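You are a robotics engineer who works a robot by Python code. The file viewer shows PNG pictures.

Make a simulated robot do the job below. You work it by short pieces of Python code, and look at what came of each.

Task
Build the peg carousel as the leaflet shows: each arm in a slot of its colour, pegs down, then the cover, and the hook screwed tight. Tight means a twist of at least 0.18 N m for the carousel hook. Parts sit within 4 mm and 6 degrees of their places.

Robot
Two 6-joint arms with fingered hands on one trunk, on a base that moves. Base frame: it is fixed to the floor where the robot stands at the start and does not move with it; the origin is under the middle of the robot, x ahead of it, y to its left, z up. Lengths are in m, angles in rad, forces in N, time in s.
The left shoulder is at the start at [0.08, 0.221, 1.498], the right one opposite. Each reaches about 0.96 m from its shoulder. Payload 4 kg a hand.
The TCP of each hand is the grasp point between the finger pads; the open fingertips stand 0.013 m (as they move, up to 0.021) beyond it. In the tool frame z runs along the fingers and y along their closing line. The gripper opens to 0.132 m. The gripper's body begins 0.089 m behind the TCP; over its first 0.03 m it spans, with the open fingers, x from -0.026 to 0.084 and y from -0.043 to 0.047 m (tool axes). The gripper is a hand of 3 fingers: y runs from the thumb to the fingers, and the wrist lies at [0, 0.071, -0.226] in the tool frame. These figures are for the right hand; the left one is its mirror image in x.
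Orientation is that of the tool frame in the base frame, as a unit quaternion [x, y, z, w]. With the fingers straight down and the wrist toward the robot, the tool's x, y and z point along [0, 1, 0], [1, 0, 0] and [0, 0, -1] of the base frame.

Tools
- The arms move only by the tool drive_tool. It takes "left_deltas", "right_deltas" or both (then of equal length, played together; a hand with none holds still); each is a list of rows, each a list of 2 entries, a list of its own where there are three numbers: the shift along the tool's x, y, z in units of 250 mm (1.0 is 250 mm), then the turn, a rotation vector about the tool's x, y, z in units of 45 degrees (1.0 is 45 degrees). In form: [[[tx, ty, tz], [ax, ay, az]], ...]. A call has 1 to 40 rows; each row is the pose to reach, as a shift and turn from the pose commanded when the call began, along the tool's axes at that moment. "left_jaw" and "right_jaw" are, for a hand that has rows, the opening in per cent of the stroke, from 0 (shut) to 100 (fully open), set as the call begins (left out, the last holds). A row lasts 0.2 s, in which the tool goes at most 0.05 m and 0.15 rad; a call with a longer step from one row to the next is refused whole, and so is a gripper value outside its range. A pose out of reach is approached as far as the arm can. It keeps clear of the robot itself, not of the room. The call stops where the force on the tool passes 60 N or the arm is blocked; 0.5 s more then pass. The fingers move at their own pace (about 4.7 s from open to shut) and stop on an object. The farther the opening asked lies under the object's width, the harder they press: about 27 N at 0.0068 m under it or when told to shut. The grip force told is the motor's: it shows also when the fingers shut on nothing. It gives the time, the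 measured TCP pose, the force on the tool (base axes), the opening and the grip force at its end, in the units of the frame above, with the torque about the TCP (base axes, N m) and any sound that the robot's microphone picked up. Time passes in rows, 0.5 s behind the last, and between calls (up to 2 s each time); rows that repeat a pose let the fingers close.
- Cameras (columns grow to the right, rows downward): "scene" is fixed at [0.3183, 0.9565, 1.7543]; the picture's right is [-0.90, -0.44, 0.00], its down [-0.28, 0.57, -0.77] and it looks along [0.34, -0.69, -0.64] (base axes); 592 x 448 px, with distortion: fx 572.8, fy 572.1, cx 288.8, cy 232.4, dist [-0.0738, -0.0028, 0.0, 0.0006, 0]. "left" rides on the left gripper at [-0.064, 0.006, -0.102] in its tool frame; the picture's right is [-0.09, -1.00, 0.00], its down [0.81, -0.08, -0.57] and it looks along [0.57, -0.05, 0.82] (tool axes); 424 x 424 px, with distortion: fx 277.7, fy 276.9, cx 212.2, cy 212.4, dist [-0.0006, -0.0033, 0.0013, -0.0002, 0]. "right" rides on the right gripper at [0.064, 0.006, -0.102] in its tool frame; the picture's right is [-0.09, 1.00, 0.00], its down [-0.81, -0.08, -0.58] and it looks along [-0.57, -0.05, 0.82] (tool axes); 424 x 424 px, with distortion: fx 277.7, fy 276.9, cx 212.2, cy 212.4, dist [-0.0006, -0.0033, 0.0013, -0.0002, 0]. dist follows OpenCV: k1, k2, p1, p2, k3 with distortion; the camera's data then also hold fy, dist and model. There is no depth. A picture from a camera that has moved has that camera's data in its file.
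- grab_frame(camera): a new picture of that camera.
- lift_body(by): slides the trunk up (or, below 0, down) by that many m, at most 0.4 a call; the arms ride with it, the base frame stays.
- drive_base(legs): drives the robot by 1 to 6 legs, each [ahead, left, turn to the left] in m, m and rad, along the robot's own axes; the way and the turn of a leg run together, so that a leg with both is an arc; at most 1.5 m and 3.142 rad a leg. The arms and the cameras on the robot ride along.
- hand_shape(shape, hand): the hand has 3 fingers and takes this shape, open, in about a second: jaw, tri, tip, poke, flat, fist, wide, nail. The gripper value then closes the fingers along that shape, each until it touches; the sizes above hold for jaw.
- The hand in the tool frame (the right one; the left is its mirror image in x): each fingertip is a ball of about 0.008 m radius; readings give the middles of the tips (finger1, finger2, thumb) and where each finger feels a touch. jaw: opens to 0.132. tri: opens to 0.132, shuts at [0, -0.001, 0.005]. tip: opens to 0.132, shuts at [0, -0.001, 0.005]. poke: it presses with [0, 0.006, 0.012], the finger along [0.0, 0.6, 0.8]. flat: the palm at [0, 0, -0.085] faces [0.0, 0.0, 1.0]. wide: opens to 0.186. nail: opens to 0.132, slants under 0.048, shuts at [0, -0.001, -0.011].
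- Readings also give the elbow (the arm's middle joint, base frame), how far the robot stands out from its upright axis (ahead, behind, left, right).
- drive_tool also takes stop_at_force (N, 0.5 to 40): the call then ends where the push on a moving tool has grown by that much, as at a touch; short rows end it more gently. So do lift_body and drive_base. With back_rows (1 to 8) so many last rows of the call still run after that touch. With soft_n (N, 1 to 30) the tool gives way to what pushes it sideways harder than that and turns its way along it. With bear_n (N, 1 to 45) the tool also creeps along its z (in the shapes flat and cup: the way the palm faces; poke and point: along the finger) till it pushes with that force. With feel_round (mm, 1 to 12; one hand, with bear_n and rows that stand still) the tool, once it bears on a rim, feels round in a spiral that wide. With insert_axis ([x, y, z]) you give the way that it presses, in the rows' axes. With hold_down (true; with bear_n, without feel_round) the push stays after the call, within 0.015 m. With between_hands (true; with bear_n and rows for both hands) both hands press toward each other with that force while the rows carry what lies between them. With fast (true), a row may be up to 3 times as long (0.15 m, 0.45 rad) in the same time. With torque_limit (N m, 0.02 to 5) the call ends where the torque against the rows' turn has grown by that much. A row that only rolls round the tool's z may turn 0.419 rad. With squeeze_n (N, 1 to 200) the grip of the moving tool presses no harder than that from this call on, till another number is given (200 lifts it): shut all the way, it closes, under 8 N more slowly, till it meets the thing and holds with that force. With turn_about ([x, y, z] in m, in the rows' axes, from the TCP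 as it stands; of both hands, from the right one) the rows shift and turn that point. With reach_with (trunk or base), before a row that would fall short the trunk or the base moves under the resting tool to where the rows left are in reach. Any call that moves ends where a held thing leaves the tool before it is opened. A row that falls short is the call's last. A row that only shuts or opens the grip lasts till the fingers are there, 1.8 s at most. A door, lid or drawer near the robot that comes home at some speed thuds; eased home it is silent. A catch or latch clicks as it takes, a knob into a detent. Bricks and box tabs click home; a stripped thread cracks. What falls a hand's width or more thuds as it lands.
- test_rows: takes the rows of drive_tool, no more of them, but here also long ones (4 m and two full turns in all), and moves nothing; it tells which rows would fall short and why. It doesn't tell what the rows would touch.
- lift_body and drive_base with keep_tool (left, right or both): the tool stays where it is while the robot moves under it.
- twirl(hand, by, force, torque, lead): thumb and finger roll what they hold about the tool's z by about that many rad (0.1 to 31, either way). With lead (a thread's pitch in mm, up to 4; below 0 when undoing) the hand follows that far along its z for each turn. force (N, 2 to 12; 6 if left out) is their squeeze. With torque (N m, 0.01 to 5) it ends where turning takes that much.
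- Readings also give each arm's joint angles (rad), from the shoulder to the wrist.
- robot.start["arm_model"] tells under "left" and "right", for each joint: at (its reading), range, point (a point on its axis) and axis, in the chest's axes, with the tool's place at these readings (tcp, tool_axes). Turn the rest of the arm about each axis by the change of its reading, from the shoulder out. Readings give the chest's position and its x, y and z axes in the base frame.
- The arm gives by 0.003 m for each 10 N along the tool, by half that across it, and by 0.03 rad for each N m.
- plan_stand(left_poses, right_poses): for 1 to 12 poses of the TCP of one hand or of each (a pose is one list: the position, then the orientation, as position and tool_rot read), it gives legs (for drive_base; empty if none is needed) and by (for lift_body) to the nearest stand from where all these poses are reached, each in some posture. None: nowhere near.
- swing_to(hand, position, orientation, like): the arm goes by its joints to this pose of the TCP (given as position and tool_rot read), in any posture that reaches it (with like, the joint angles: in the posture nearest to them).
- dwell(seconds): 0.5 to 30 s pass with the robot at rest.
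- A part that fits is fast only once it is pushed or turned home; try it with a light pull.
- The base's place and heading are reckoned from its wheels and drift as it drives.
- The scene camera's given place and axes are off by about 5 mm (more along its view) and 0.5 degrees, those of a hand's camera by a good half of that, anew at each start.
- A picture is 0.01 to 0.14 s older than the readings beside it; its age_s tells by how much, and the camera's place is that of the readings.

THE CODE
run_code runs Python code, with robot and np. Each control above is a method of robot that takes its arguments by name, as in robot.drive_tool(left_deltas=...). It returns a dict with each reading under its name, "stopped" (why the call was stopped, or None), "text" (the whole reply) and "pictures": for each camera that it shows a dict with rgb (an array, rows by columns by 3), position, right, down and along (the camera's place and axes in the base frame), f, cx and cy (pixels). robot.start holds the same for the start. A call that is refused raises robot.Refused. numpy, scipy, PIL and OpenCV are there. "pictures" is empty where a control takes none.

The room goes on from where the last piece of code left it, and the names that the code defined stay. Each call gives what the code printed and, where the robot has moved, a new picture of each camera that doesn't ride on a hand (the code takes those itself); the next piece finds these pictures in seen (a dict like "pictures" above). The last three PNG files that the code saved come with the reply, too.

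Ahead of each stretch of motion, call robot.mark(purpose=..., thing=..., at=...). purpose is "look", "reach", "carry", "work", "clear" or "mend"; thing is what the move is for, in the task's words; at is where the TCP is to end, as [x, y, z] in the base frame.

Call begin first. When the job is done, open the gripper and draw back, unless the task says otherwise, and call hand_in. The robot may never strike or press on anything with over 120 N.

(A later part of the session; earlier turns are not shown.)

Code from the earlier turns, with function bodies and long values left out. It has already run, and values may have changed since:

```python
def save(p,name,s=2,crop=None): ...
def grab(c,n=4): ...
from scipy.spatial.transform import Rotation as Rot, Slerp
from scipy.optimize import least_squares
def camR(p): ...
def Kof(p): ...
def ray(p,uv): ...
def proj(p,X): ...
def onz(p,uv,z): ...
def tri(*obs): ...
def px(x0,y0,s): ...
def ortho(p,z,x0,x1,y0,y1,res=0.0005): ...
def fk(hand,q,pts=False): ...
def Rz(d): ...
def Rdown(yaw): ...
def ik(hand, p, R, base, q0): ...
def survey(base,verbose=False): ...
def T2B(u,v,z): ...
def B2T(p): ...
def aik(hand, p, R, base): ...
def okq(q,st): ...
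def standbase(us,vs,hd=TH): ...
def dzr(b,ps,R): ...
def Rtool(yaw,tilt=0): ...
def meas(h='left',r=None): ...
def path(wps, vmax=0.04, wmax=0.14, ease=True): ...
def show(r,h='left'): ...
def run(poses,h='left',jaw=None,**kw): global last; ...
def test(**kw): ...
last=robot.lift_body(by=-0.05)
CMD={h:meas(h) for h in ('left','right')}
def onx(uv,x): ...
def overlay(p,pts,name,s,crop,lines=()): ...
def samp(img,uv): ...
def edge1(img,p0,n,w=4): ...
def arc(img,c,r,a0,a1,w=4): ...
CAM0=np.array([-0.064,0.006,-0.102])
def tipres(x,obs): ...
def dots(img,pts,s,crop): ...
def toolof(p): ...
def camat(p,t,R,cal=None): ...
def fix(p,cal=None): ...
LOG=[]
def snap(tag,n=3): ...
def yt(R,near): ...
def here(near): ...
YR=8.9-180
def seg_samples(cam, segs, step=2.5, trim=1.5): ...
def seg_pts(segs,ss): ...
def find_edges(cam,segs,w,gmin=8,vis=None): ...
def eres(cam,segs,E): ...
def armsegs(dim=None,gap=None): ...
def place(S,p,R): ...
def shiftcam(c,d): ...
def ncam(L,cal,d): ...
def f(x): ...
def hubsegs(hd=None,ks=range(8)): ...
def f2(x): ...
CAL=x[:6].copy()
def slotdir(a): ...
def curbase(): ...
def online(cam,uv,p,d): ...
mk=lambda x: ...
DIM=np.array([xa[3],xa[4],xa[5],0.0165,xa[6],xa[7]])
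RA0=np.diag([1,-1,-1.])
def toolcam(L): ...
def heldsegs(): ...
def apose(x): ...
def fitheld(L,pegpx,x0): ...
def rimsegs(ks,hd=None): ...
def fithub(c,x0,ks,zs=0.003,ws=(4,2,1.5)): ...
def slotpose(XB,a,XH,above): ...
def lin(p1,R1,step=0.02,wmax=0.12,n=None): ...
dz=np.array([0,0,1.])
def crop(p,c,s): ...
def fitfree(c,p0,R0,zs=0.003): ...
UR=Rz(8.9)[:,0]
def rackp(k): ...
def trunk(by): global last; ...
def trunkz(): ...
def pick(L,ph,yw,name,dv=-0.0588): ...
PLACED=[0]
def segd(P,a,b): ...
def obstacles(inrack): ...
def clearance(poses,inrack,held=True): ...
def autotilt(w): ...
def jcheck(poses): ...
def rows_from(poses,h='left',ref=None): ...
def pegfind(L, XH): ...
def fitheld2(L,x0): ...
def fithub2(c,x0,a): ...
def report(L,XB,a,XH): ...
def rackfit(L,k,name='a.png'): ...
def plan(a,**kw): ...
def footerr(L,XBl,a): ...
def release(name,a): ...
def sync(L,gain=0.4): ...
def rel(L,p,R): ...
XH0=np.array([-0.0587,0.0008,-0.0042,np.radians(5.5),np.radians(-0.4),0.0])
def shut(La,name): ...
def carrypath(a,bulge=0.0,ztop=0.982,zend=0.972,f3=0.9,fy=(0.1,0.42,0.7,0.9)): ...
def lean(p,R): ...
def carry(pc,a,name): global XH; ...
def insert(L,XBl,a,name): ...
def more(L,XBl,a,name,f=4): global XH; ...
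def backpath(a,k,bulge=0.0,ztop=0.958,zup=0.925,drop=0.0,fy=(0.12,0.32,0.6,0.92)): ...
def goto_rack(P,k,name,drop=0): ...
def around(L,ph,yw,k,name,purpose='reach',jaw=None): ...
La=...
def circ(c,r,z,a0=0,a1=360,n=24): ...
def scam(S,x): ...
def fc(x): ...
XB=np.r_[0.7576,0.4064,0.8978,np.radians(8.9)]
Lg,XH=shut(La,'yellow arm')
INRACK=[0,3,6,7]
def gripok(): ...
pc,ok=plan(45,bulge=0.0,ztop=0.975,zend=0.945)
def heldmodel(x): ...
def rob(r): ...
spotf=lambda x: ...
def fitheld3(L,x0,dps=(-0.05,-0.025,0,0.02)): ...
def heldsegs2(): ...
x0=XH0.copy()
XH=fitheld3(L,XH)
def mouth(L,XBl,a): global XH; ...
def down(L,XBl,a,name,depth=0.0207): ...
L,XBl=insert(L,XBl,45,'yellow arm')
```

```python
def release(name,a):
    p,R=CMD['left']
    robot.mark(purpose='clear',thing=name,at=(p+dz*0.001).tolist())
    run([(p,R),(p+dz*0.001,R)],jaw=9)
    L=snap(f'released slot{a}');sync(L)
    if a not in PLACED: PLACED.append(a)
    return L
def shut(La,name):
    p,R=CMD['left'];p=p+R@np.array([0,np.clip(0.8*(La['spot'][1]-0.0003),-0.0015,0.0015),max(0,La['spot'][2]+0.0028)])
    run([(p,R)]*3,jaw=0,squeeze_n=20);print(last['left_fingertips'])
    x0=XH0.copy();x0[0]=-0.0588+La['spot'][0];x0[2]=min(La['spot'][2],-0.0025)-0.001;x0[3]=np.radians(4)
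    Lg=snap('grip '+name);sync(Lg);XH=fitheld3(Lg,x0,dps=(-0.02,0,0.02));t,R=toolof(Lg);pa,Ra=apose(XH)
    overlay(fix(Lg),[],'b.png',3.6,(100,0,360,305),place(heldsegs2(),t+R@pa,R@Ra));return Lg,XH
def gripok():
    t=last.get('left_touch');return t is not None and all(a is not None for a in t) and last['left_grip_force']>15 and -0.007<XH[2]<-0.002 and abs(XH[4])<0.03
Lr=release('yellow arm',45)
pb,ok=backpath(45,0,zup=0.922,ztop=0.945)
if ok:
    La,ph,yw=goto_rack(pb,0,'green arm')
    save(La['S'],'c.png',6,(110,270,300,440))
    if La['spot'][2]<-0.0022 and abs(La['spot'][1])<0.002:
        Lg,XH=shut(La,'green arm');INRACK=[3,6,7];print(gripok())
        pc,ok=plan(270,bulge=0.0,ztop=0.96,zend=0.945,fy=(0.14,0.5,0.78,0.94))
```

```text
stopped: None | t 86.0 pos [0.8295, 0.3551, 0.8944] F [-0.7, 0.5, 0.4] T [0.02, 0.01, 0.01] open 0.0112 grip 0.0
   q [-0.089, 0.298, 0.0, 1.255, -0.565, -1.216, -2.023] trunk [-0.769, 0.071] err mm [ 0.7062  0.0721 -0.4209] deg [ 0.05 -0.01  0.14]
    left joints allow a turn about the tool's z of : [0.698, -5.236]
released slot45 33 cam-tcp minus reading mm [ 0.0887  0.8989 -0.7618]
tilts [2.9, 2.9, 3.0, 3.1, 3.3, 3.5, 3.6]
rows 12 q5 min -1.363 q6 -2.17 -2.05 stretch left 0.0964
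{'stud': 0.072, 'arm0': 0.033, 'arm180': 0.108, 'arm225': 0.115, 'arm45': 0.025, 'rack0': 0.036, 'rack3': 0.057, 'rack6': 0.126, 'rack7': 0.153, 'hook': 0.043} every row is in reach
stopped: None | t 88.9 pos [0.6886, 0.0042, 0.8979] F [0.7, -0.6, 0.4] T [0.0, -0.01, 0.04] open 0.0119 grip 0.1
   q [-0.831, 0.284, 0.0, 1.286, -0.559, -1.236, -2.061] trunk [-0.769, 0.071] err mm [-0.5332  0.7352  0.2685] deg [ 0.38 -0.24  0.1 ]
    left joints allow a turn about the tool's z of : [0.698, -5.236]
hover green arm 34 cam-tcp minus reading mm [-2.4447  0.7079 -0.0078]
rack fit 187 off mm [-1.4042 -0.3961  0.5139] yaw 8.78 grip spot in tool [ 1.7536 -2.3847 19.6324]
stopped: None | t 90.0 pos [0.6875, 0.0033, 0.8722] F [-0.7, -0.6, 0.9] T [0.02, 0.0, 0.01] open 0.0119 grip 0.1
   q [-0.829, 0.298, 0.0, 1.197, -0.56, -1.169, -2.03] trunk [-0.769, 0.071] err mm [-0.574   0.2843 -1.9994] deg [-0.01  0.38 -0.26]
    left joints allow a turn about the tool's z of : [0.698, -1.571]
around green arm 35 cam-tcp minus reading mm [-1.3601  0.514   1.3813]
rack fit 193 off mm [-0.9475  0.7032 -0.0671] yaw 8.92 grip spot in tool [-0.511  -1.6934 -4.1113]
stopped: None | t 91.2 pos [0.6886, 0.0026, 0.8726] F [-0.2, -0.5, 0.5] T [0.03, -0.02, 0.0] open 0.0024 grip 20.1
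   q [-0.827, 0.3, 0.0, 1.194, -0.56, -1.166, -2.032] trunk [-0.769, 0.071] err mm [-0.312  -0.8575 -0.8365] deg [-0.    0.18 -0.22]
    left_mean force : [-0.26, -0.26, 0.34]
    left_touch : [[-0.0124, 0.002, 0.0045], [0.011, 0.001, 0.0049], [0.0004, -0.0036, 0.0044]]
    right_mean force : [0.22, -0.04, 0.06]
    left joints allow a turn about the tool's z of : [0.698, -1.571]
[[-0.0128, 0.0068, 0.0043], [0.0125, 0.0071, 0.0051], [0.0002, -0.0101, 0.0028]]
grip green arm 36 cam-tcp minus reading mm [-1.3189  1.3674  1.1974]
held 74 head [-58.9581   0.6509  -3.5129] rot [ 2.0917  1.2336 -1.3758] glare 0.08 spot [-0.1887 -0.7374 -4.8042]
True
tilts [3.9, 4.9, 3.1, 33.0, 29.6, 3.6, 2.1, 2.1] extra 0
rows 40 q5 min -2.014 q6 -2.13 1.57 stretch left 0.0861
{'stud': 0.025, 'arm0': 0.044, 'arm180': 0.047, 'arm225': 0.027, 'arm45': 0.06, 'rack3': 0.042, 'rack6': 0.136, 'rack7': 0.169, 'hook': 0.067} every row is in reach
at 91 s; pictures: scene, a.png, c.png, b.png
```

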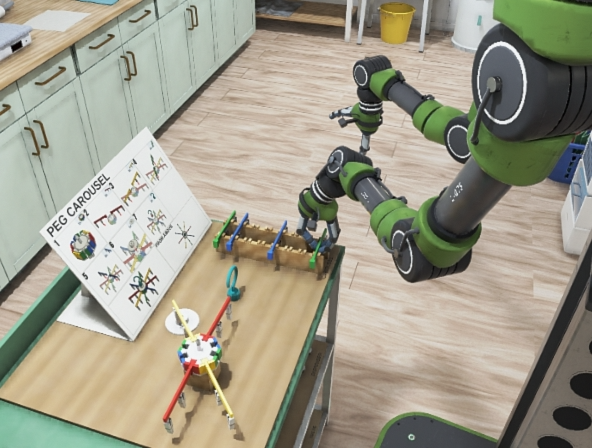

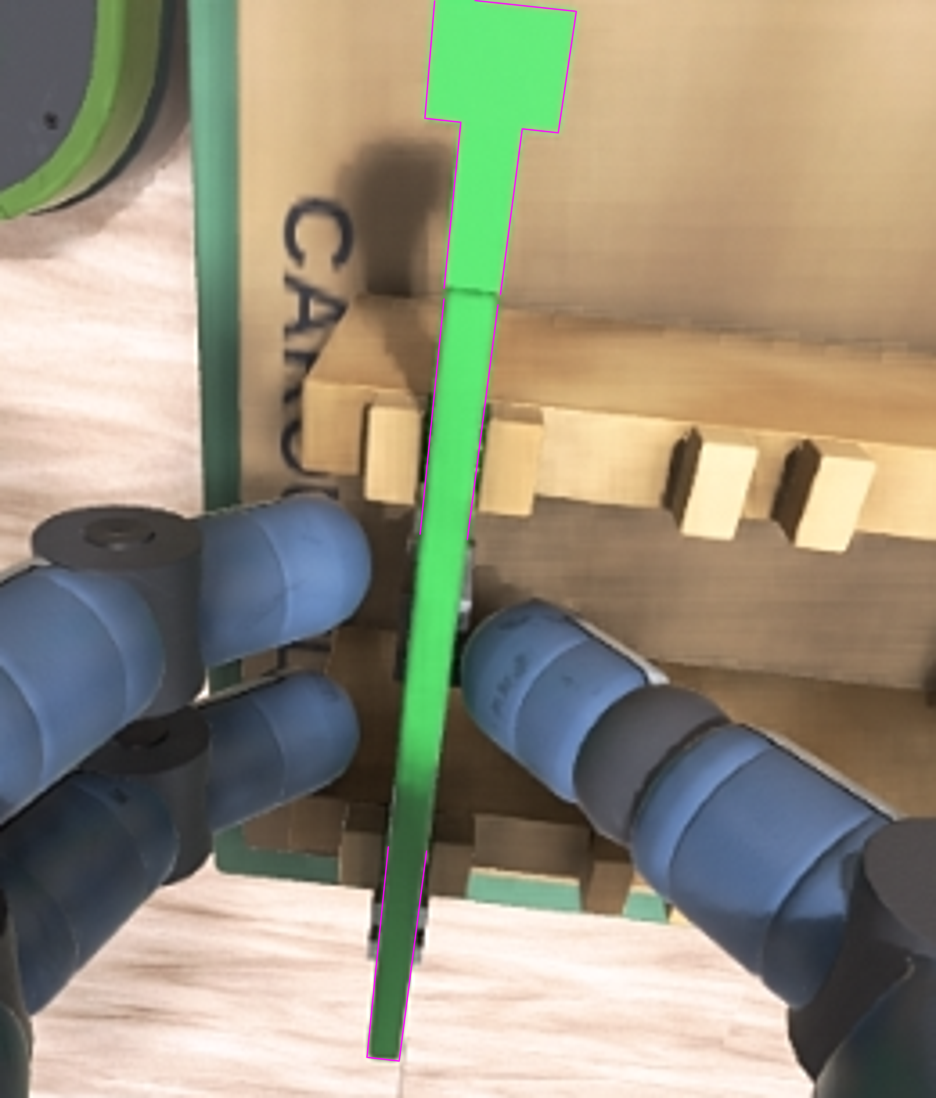

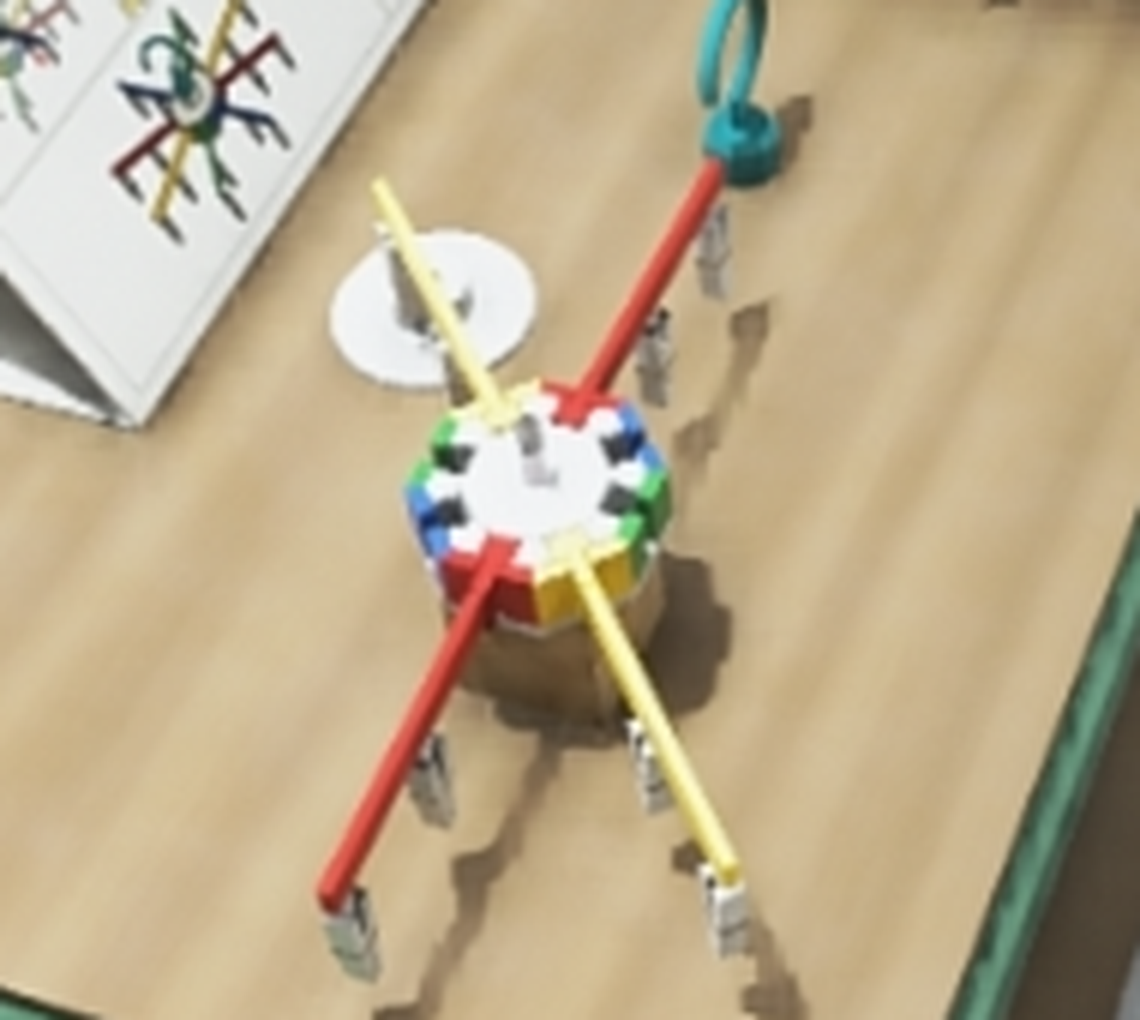

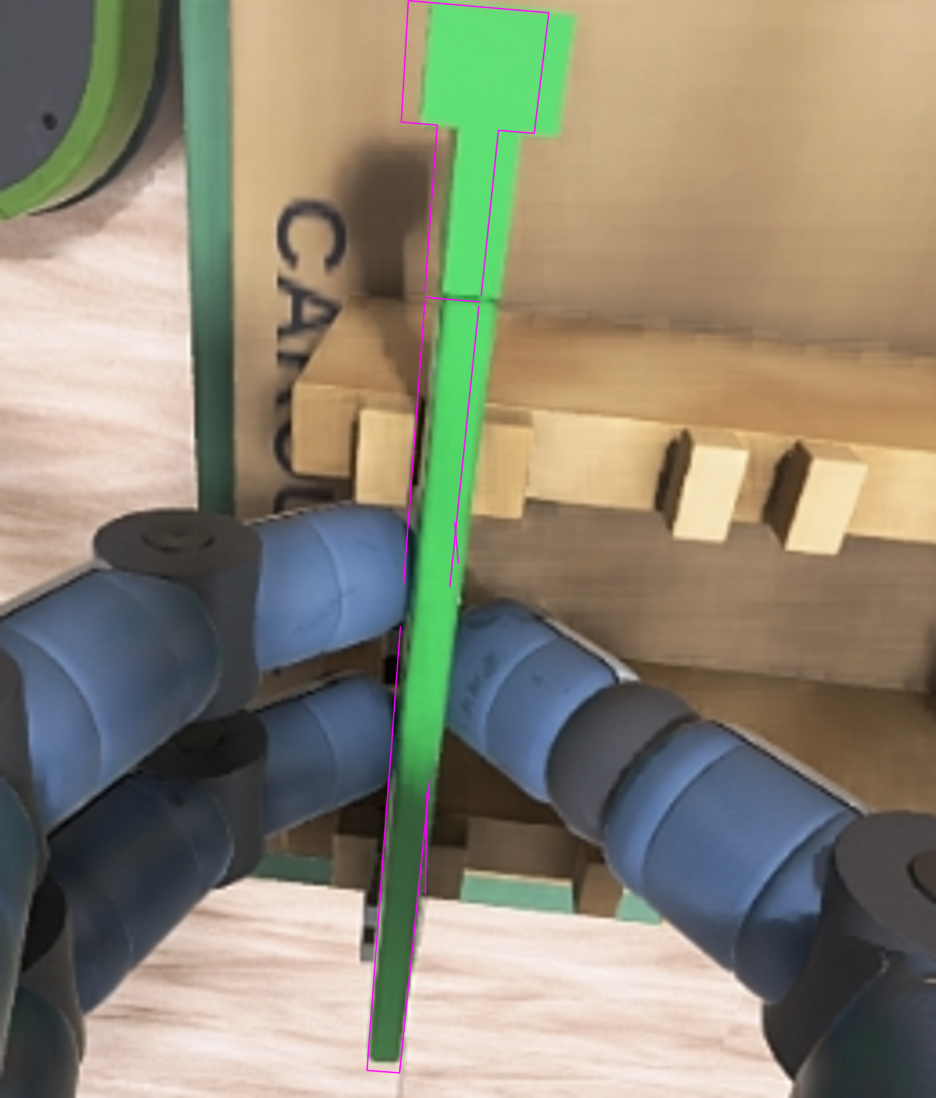

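```python
PEGL=[([0.0615,0,-0.0655],[0.0590,0,-0.049]),([0.0590,0,-0.049],[0.0575,0,-0.038]),([0.118,0,-0.0655],[0.1155,0,-0.048]),([0.1155,0,-0.048],[0.1135,0,-0.026]),([0.114,0,-0.024],[0.126,0,-0.024])]
def heldmodel(x,sil=True):
    a,b,wn,xn,wb,Lt=DIM;g=x[6];a+=2*g;b+=2*g;wn+=2*g;wb+=2*g
    p,R=apose(x);cy=(R.T@(CAM0+CAL[:3]-p))[1]
    S=[([-a/2,-b/2,0],[-a/2,b/2,0]),([Lt+g,-wb/2,-0.001],[Lt+g,wb/2,-0.001])]
    for s in (1,-1): S+=[([a/2,s*b/2,0],[a/2,s*(wn/2),0])]
    for s in (-1,1):
        zb=-0.001;zn=0
        if sil and s*cy>wb/2: zb=-0.007;zn=-0.011
        S+=[([-a/2,s*b/2,0],[a/2,s*b/2,0]),([a/2+0.001,s*wn/2,zn],[xn,s*wn/2,zn]),([xn+0.002,s*wb/2,zb],[0.04,s*wb/2,zb]),([0.075,s*wb/2,zb],[Lt,s*wb/2,zb])]
    for s in (-1,1): S+=[(np.array(A)+[0,s*0.0047,0],np.array(B)+[0,s*0.0047,0]) for A,B in PEGL]
    return place(np.array(S),p,R)
def heldvis(x):
    p,R=apose(x);c=R.T@(CAM0+CAL[:3]-p)
    def v(X):
        A=(X-p)@R;o=np.ones(len(A),bool);pg=A[:,2]<-0.022
        for z in (-0.001,-0.012):
            y=c[1]+(A[:,1]-c[1])*(z-c[2])/(A[:,2]-c[2]);o&=~pg|(np.sign(A[:,1])*y>0.0031)
        return o
    return v
def fitheld3(L,x0,dps=(-0.05,-0.025,0,0.02),dys=(-0.001,0.001),drs=(-0.03,0,0.03)):
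    c=toolcam(L);x0=np.r_[x0[:6],0];best=None;s0=spotf(x0)
    for dp in dps:
     for dy in dys:
      for dr in drs:
        x=x0+[0,dy,dp*0.059,dr,dp,0,0]
        for w in (3.5,2,1.2):
            E=find_edges(c,heldmodel(x),w,vis=heldvis(x));wt=np.array([2.5 if s_[0] in (0,1,2,3) else 1.0 if s_[0]>11 else 0.6 for s_ in E[0]])
            s=least_squares(lambda x:np.r_[rob(eres(c,heldmodel(x),E)/(0.3*w))*wt*w/1.2,(spotf(x)-s0)[[0,2]]/[0.0005,0.0002],(x[4]-x0[4])/0.015,(x[3]-x0[3])/0.06,x[6]/0.0002],x,x_scale=0.001,max_nfev=12);x=s.x
        sc_=(np.exp(-(eres(c,heldmodel(x),E)/0.7)**2)*wt).sum()-(s.fun[-5:]**2).sum()*0.5
        if best is None or sc_>best[0]: best=(sc_,x)
    x=best[1];print('held',round(best[0]),'head',x[:3]*1000,'rot',np.degrees(x[3:6]),'glare',round(x[6]*1000,2),'spot',spotf(x)*1000);L['hs']=best[0];return x[:6]
def heldsegs2(): return np.concatenate([heldmodel(np.zeros(7),False)@RA0,[[[0.017,-0.0025,0],[0.017,0.0025,0]]]])
for i in (3,14,22,31): fitheld3(LOG[i],XH0,dps=(0,))
x0=np.array([-0.0593,-0.001,-0.0048,np.radians(1),np.radians(-0.4),0])
XH=fitheld3(Lg,x0,dps=(0,),drs=(-0.06,-0.03,0,0.03));t,R=toolof(Lg);pa,Ra=apose(XH)
overlay(fix(Lg),[],'b.png',4,(170,0,290,305),place(heldsegs2(),t+R@pa,R@Ra));save(Lg,'a.png',4,(170,0,290,305))
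```

```text
held 102 head [-59.3316   0.3839  -4.7836] rot [ 7.5744 -0.8216  0.1664] glare -0.05 spot [-0.5379  0.4986 -3.9317]
held 123 head [-58.8954   1.3351  -3.7125] rot [ 5.3953  0.0434 -0.6055] glare 0.06 spot [-0.0987  0.7167 -3.7863]
held 130 head [-58.0438   1.9513  -4.381 ] rot [ 4.6236 -0.4422 -0.8051] glare 0.23 spot [ 0.7487  1.1077 -3.961 ]
held 117 head [-59.7617   1.4819  -4.5447] rot [ 3.1316 -0.7735 -1.3863] glare 0.09 spot [-0.9843  0.0385 -3.7903]
held 125 head [-59.0194  -1.1373  -4.545 ] rot [ 3.1372 -0.0729 -0.5416] glare 0.04 spot [-0.2221 -1.6948 -4.4855]
at 91 s; pictures: b.png, a.png
```

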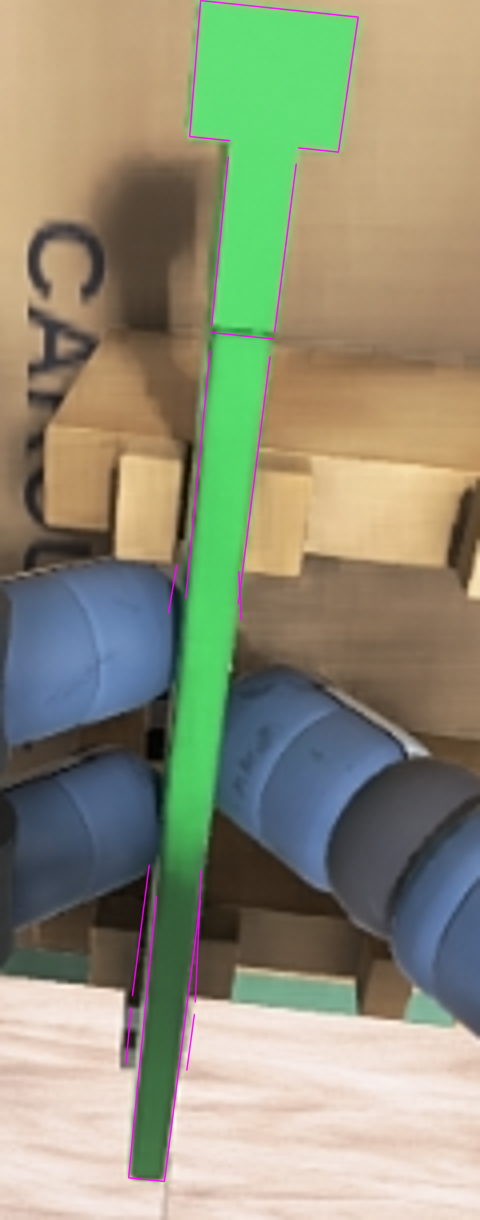

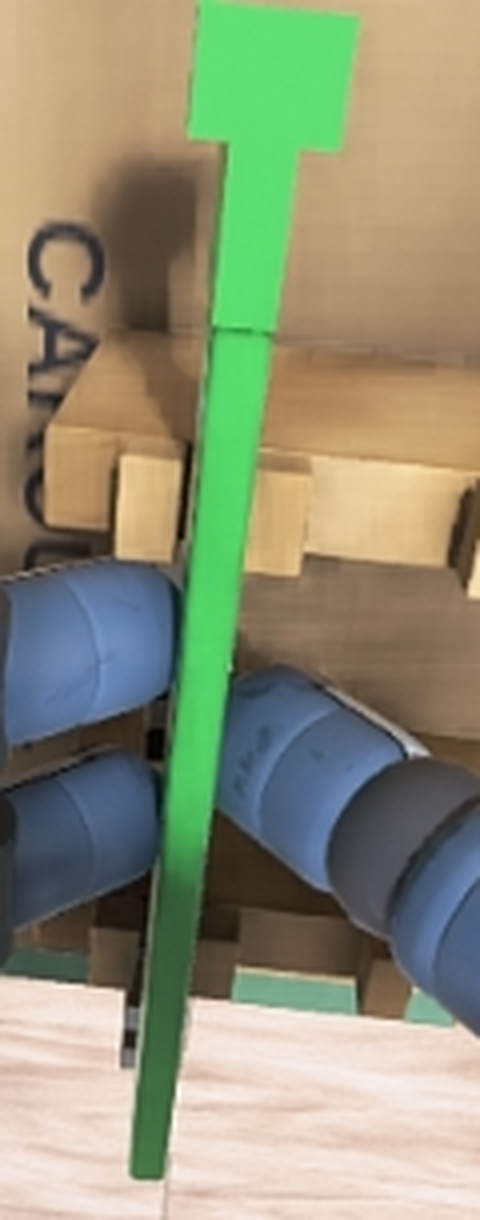

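```python
XH[3]=0.0;XH[1]=-0.0005
def carrypath(a,bulge=0.0,ztop=0.982,zend=0.972,f3=0.9,fy=(0.1,0.42,0.7,0.9),lift=True):
    g,Rg=slotpose(XB,a,XH,0.0065);ye,te=yt(Rg,YR+a);h=here(YR);h3=np.array(h[:3])
    def mid(f,fy,z,b): p=h3+(g-h3)*f+UR*b;return autotilt([p[0],p[1],z,h[3]+(ye-h[3])*fy,h[4]+(te-h[4])*min(1,f+0.3)])
    ex=0
    while aik('left',g,Rtool(ye,te+ex),curbase())[0][5]<-1.99: ex+=0.25
    W=[h,[*h3[:2],0.946,h[3],h[4]],mid(0.17,fy[0],ztop,0.3*bulge),mid(0.5,fy[1],ztop,bulge),mid(0.75,fy[2],ztop,bulge),mid(f3,fy[3],ztop-0.003,0.5*bulge),mid(1,1,zend,0),[*g,ye,te+ex]]
    W[2][4]=max(W[2][4],0.3*W[3][4]);W[5][4]=max(W[5][4],0.3*W[4][4])
    if not lift: del W[1]
    print('tilts',[round(float(w[4]),1) for w in W],'extra',ex)
    P=path(W,vmax=0.04,wmax=0.147);P[-1]=(g,Rg@Rot.from_euler('x',-ex,degrees=True).as_matrix());return P
def carry(pc,a,name):
    global XH
    robot.mark(purpose='carry',thing=name,at=(pc[-1][0]-dz*0.025).tolist())
    for P_ in ([pc] if len(pc)<=40 else [pc[:len(pc)-40],pc[len(pc)-40:]]):
        r=run(P_);assert r['stopped'] is None
    L=snap(f'hover slot{a}');sync(L)
    XH=fitheld3(L,XH,dps=(-0.01,0.01));XBl=fithub2(fix(L),XB,a);report(L,XBl,a,XH);return L,XBl
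XB=np.r_[0.758,0.4065,0.8978,np.radians(8.9)]
pc,ok=plan(270,bulge=0.0,ztop=0.96,zend=0.945,fy=(0.14,0.5,0.76,0.94))
if ok: L,XBl=carry(pc,270,'green arm')
```

```text
tilts [3.9, 3.9, 9.8, 32.8, 30.5, 9.1, -0.0, -0.0] extra 0
rows 39 q5 min -1.967 q6 -2.13 1.58 stretch left 0.0861
{'stud': 0.025, 'arm0': 0.043, 'arm180': 0.047, 'arm225': 0.027, 'arm45': 0.06, 'rack3': 0.044, 'rack6': 0.136, 'rack7': 0.168, 'hook': 0.066} every row is in reach
stopped: None | t 99.5 pos [0.674, 0.393, 0.9193] F [-0.2, 0.7, -0.4] T [-0.02, 0.01, 0.0] open 0.0025 grip 20.0
   q [0.298, -0.021, 0.0, 1.724, 0.702, -1.766, 1.534] trunk [-0.769, 0.071] err mm [ 1.7386 -1.1444 -1.0301] deg [ 0.26 -0.28  0.02]
    left_touch : [[-0.012, 0.0018, 0.0048], [0.0111, 0.0002, 0.0053], [0.0001, -0.0045, 0.0039]]
    left joints allow a turn about the tool's z of : [0.349, -1.396]
hover slot270 37 cam-tcp minus reading mm [-2.2498  1.3605  0.7303]
held 57 head [-58.4515  -0.2756  -3.2427] rot [ 2.3027  1.1752 -2.0735] glare -0.11 spot [ 0.2976 -2.3782 -4.4909]
hub 61 [0.7568 0.4061 0.8981] [-0.0151 -0.0045  0.8981] yaw 9.16
foot bottom vs pocket (radial, side, up) mm [ 0.139  -0.0907  4.8619] rot [ 1.9935 -0.9691  1.2649]
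at 100 s; pictures: scene, a.png, b.png, c.png
```

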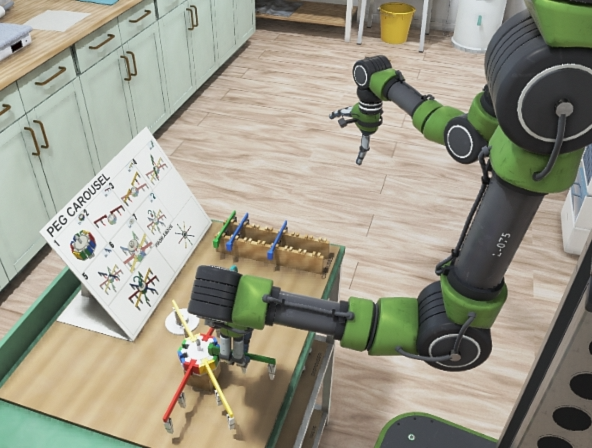

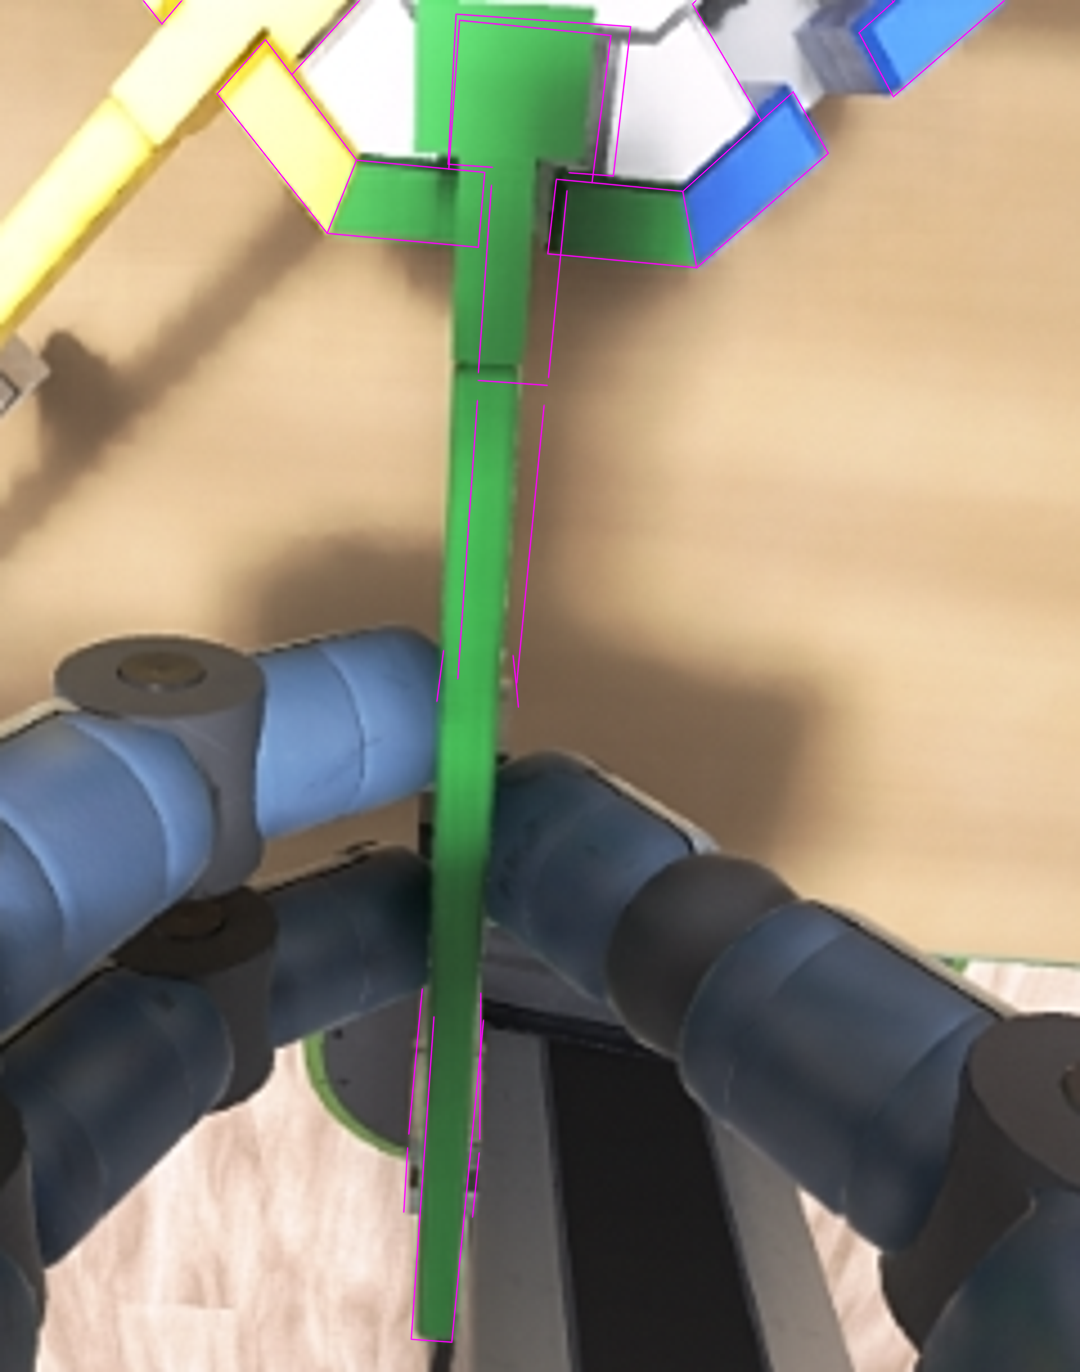

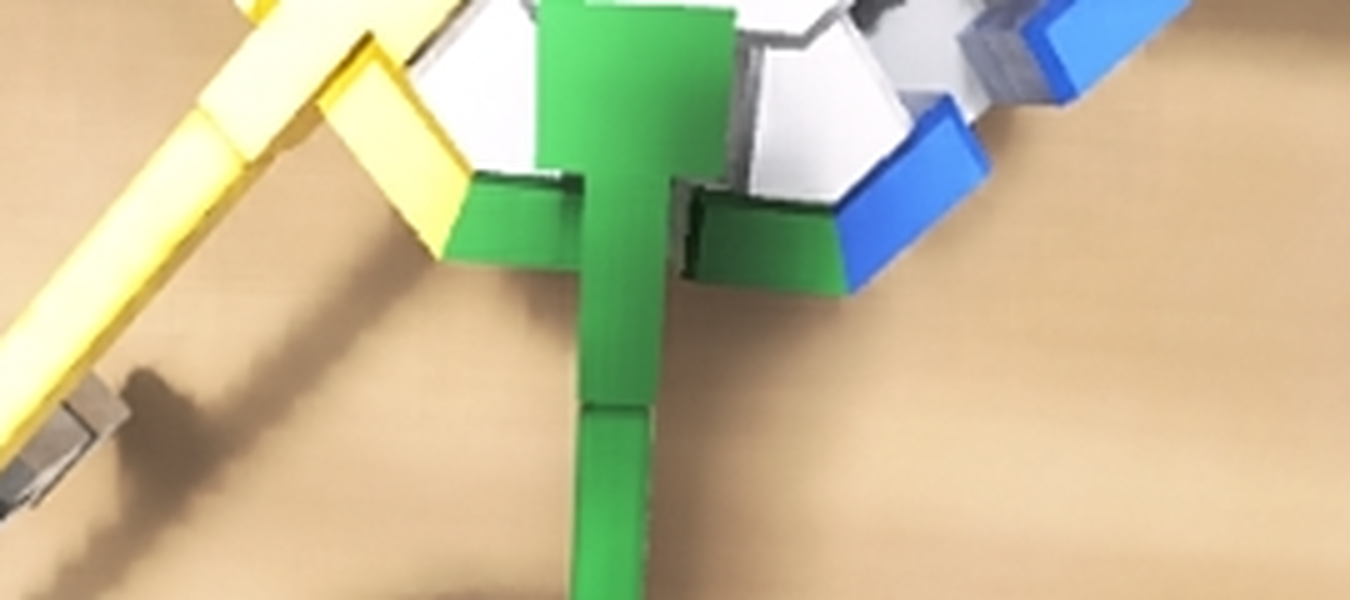

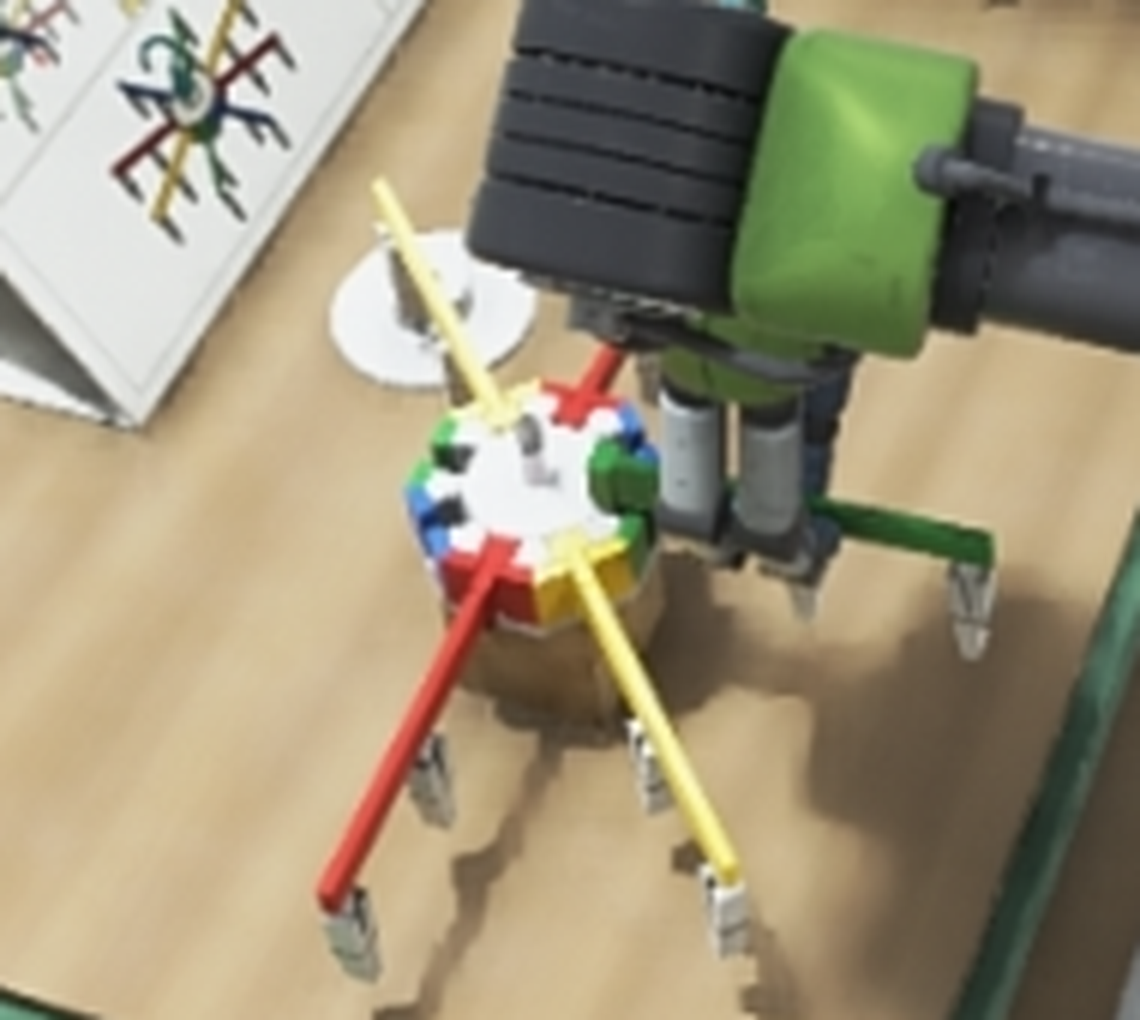

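```python
def fitwide(L,x0):
    best=None
    for dw in (-0.06,-0.03,0,0.03):
        x=np.array(x0)+[0,-dw*0.059,0,0,0,dw];x=fitheld3(L,x,dps=(0,),dys=(-0.0007,0.0007),drs=(-0.04,0,0.04))
        if best is None or L['hs']>best[0]: best=(L['hs'],x)
    L['hs']=best[0];return best[1]
XH=fitwide(L,np.array([-0.059,-0.001,-0.0045,np.radians(1.5),np.radians(-0.1),-0.01]));report(L,XBl,270,XH)
```

```text
held 119 head [-58.8127   2.07    -3.4099] rot [ 1.8524  1.1614 -3.3879] glare 0.02 spot [-0.1275 -1.3846 -4.6569]
held 117 head [-58.9191   2.0559  -3.5358] rot [ 1.9589  1.1097 -3.3703] glare 0.08 spot [-0.2318 -1.3805 -4.7327]
held 46 head [-58.9961   1.2646  -5.9767] rot [ 2.9718 -1.6225 -2.1535] glare 0.27 spot [-0.2612 -0.9868 -4.3703]
held 49 head [-58.5688  -3.5083  -4.9194] rot [ 4.8924 -0.512   0.4753] glare -0.11 spot [ 0.2268 -3.0435 -4.3737]
foot bottom vs pocket (radial, side, up) mm [-0.2665 -2.5865  5.0378] rot [ 1.5459 -0.9486  2.58  ]
at 100 s; pictures: a.png, b.png, c.png
```

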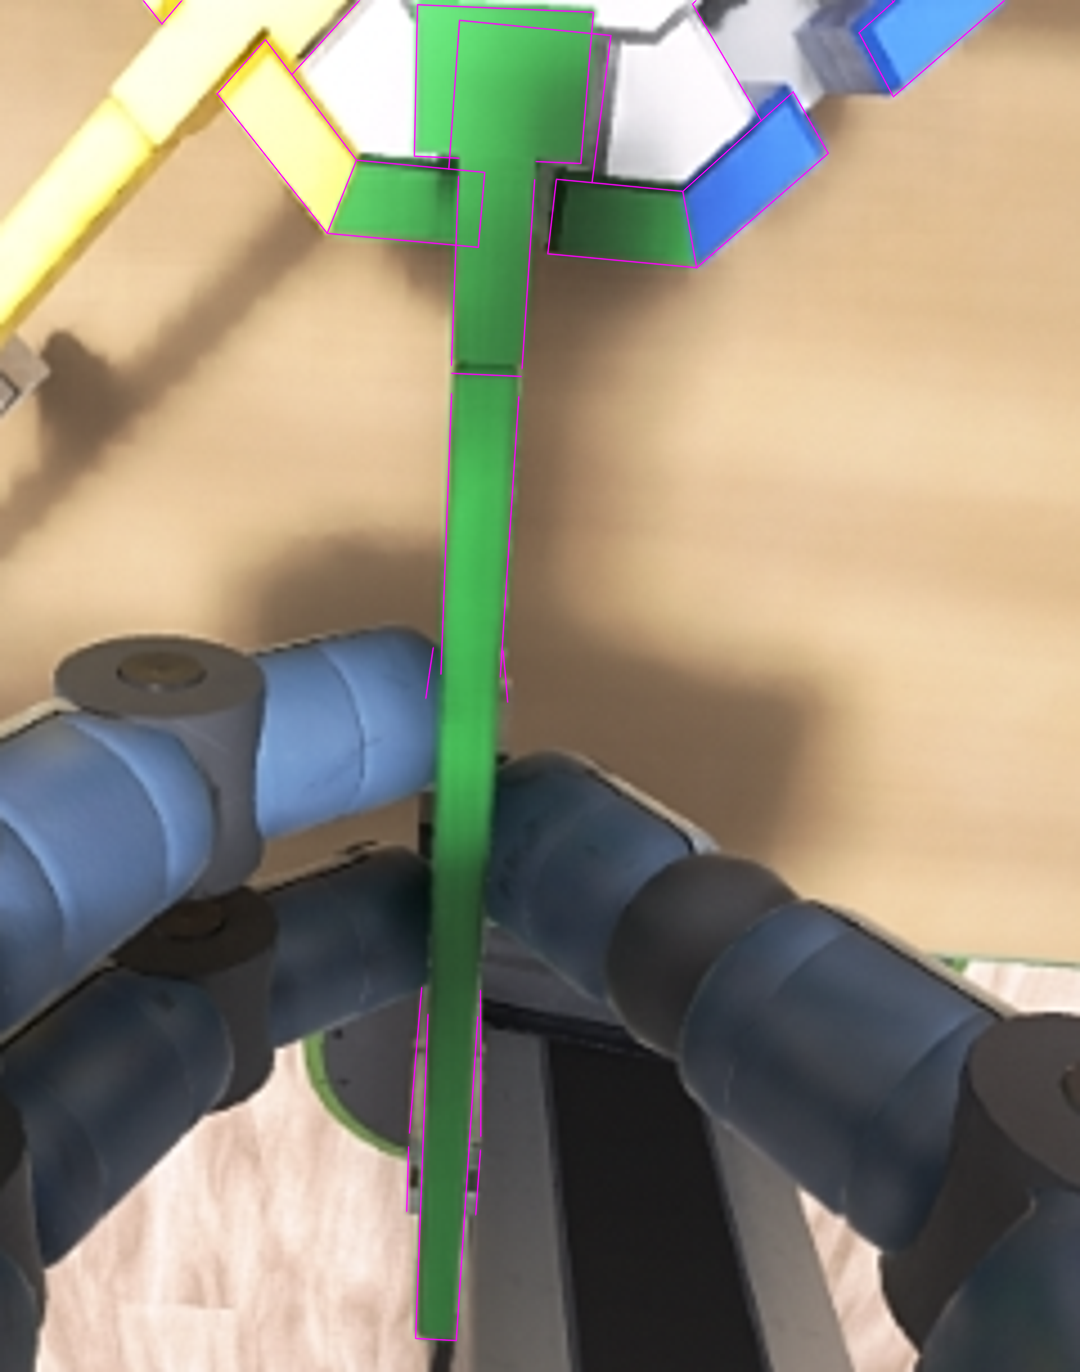

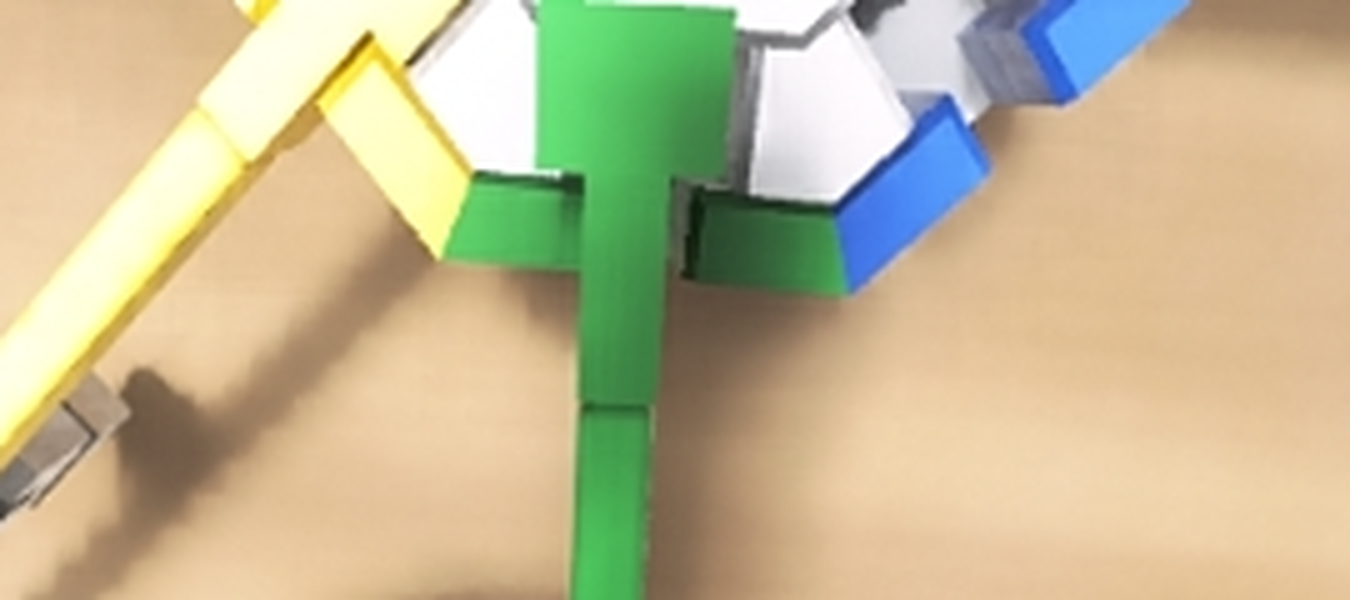

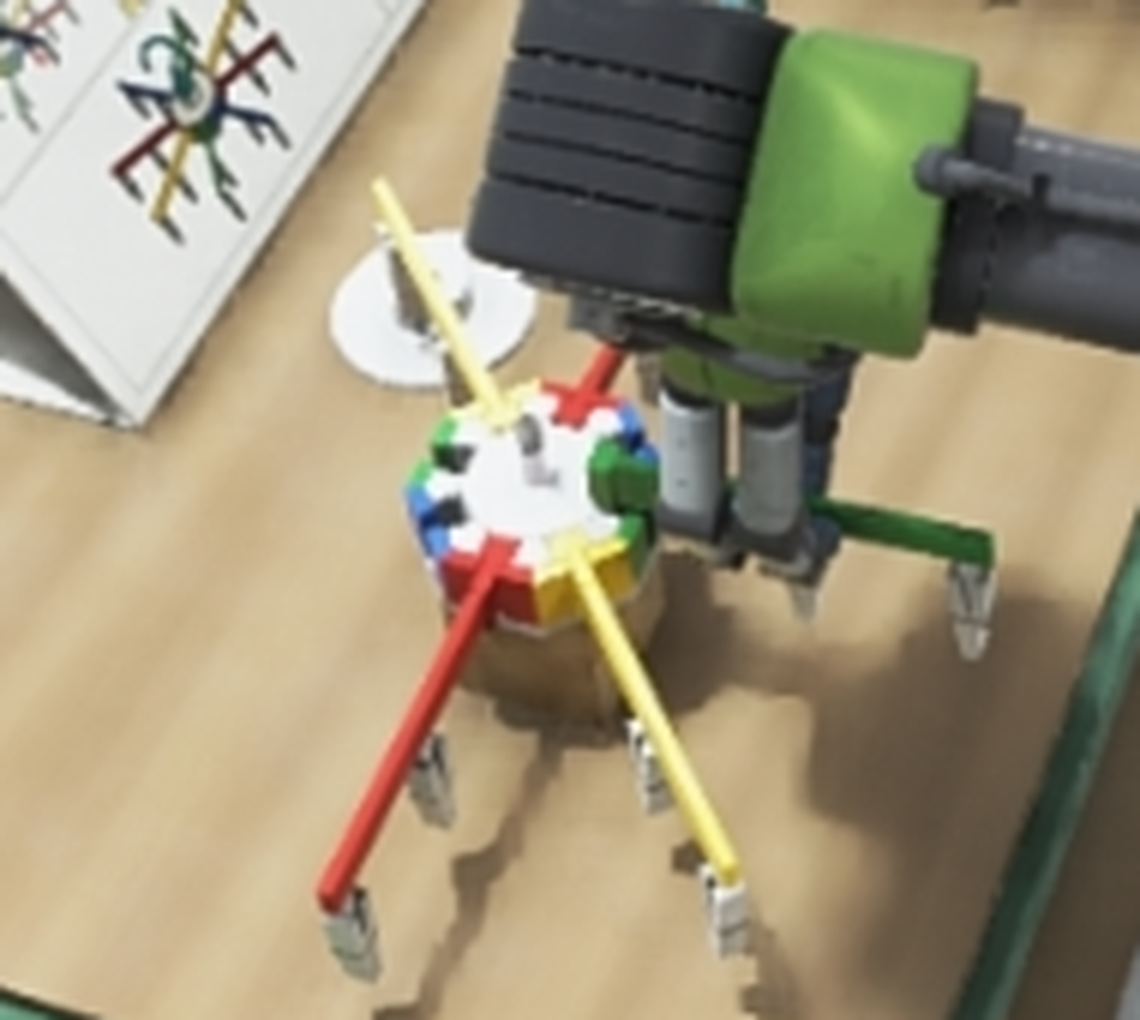

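```python
def insert(L,XBl,a,name):
    L,XBl=mouth(L,XBl,a);e=footerr(L,XBl,a)
    if np.abs(e[:2]).max()<0.0015 and L['hs']>90: L,XBl=down(L,XBl,a,name,depth=0.0215)
    else: print('NOT lined up')
    return L,XBl
def carry(pc,a,name):
    global XH
    robot.mark(purpose='carry',thing=name,at=(pc[-1][0]-dz*0.025).tolist())
    for P_ in ([pc] if len(pc)<=40 else [pc[:len(pc)-40],pc[len(pc)-40:]]):
        r=run(P_);assert r['stopped'] is None
    L=snap(f'hover slot{a}');sync(L)
    XH=fitwide(L,XH);XBl=fithub2(fix(L),XB,a);report(L,XBl,a,XH);return L,XBl
L,XBl=insert(L,XBl,270,'green arm')
```

```text
stopped: None | t 100.3 pos [0.6732, 0.3933, 0.9166] F [0.1, -0.1, 0.1] T [0.0, -0.01, -0.01] open 0.0025 grip 20.0
   q [0.279, -0.028, 0.0, 1.726, 0.675, -1.765, 1.492] trunk [-0.769, 0.071] err mm [1.1244 0.0852 0.4817] deg [-0.21 -0.26  0.07]
    left_touch : [[-0.012, 0.002, 0.0046], [0.0105, -0.0001, 0.0054], [-0.0007, -0.004, 0.0038]]
    left joints allow a turn about the tool's z of : [0.349, -1.396]
mouth slot270 38 cam-tcp minus reading mm [-1.6727  0.0993  1.4969]
held 120 head [-59.0086   2.0563  -3.5528] rot [ 1.9529  1.1437 -3.3482] glare 0.04 spot [-0.3206 -1.357  -4.7841]
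hub 61 [0.7565 0.4061 0.899 ] [-0.0155 -0.0044  0.899 ] yaw 9.2
foot bottom vs pocket (radial, side, up) mm [-0.7116  0.5999  3.4613] rot [ 0.1802  0.1468 -0.0354]
stopped: None | t 102.5 pos [0.671, 0.3938, 0.8924] F [-0.5, 1.1, 0.8] T [0.04, -0.04, 0.01] open 0.0029 grip 20.3
   q [0.284, -0.03, 0.0, 1.656, 0.668, -1.709, 1.443] trunk [-0.769, 0.071] err mm [-0.2832  0.084   0.4269] deg [-0.3  -0.33  0.  ]
    left_touch : [[-0.0119, 0.0004, 0.0054], [0.0104, 0.0004, 0.0037], [0.0002, -0.004, 0.0038]]
    left joints allow a turn about the tool's z of : [0.524, -1.396]
down slot270 39 cam-tcp minus reading mm [ 0.39   -0.2595 -0.1615]
held 116 head [-58.827    1.7288  -4.9639] rot [ 0.5465 -0.1131 -3.7809] glare 0.07 spot [-0.1551 -2.149  -4.8663]
hub 70 [0.7576 0.4056 0.8983] [-0.0145 -0.0051  0.8983] yaw 9.23
foot bottom vs pocket (radial, side, up) mm [  0.1451  -0.407  -20.1196] rot [-1.1957  1.5983  0.3899]
at 102 s; pictures: scene, a.png, b.png, c.png
```

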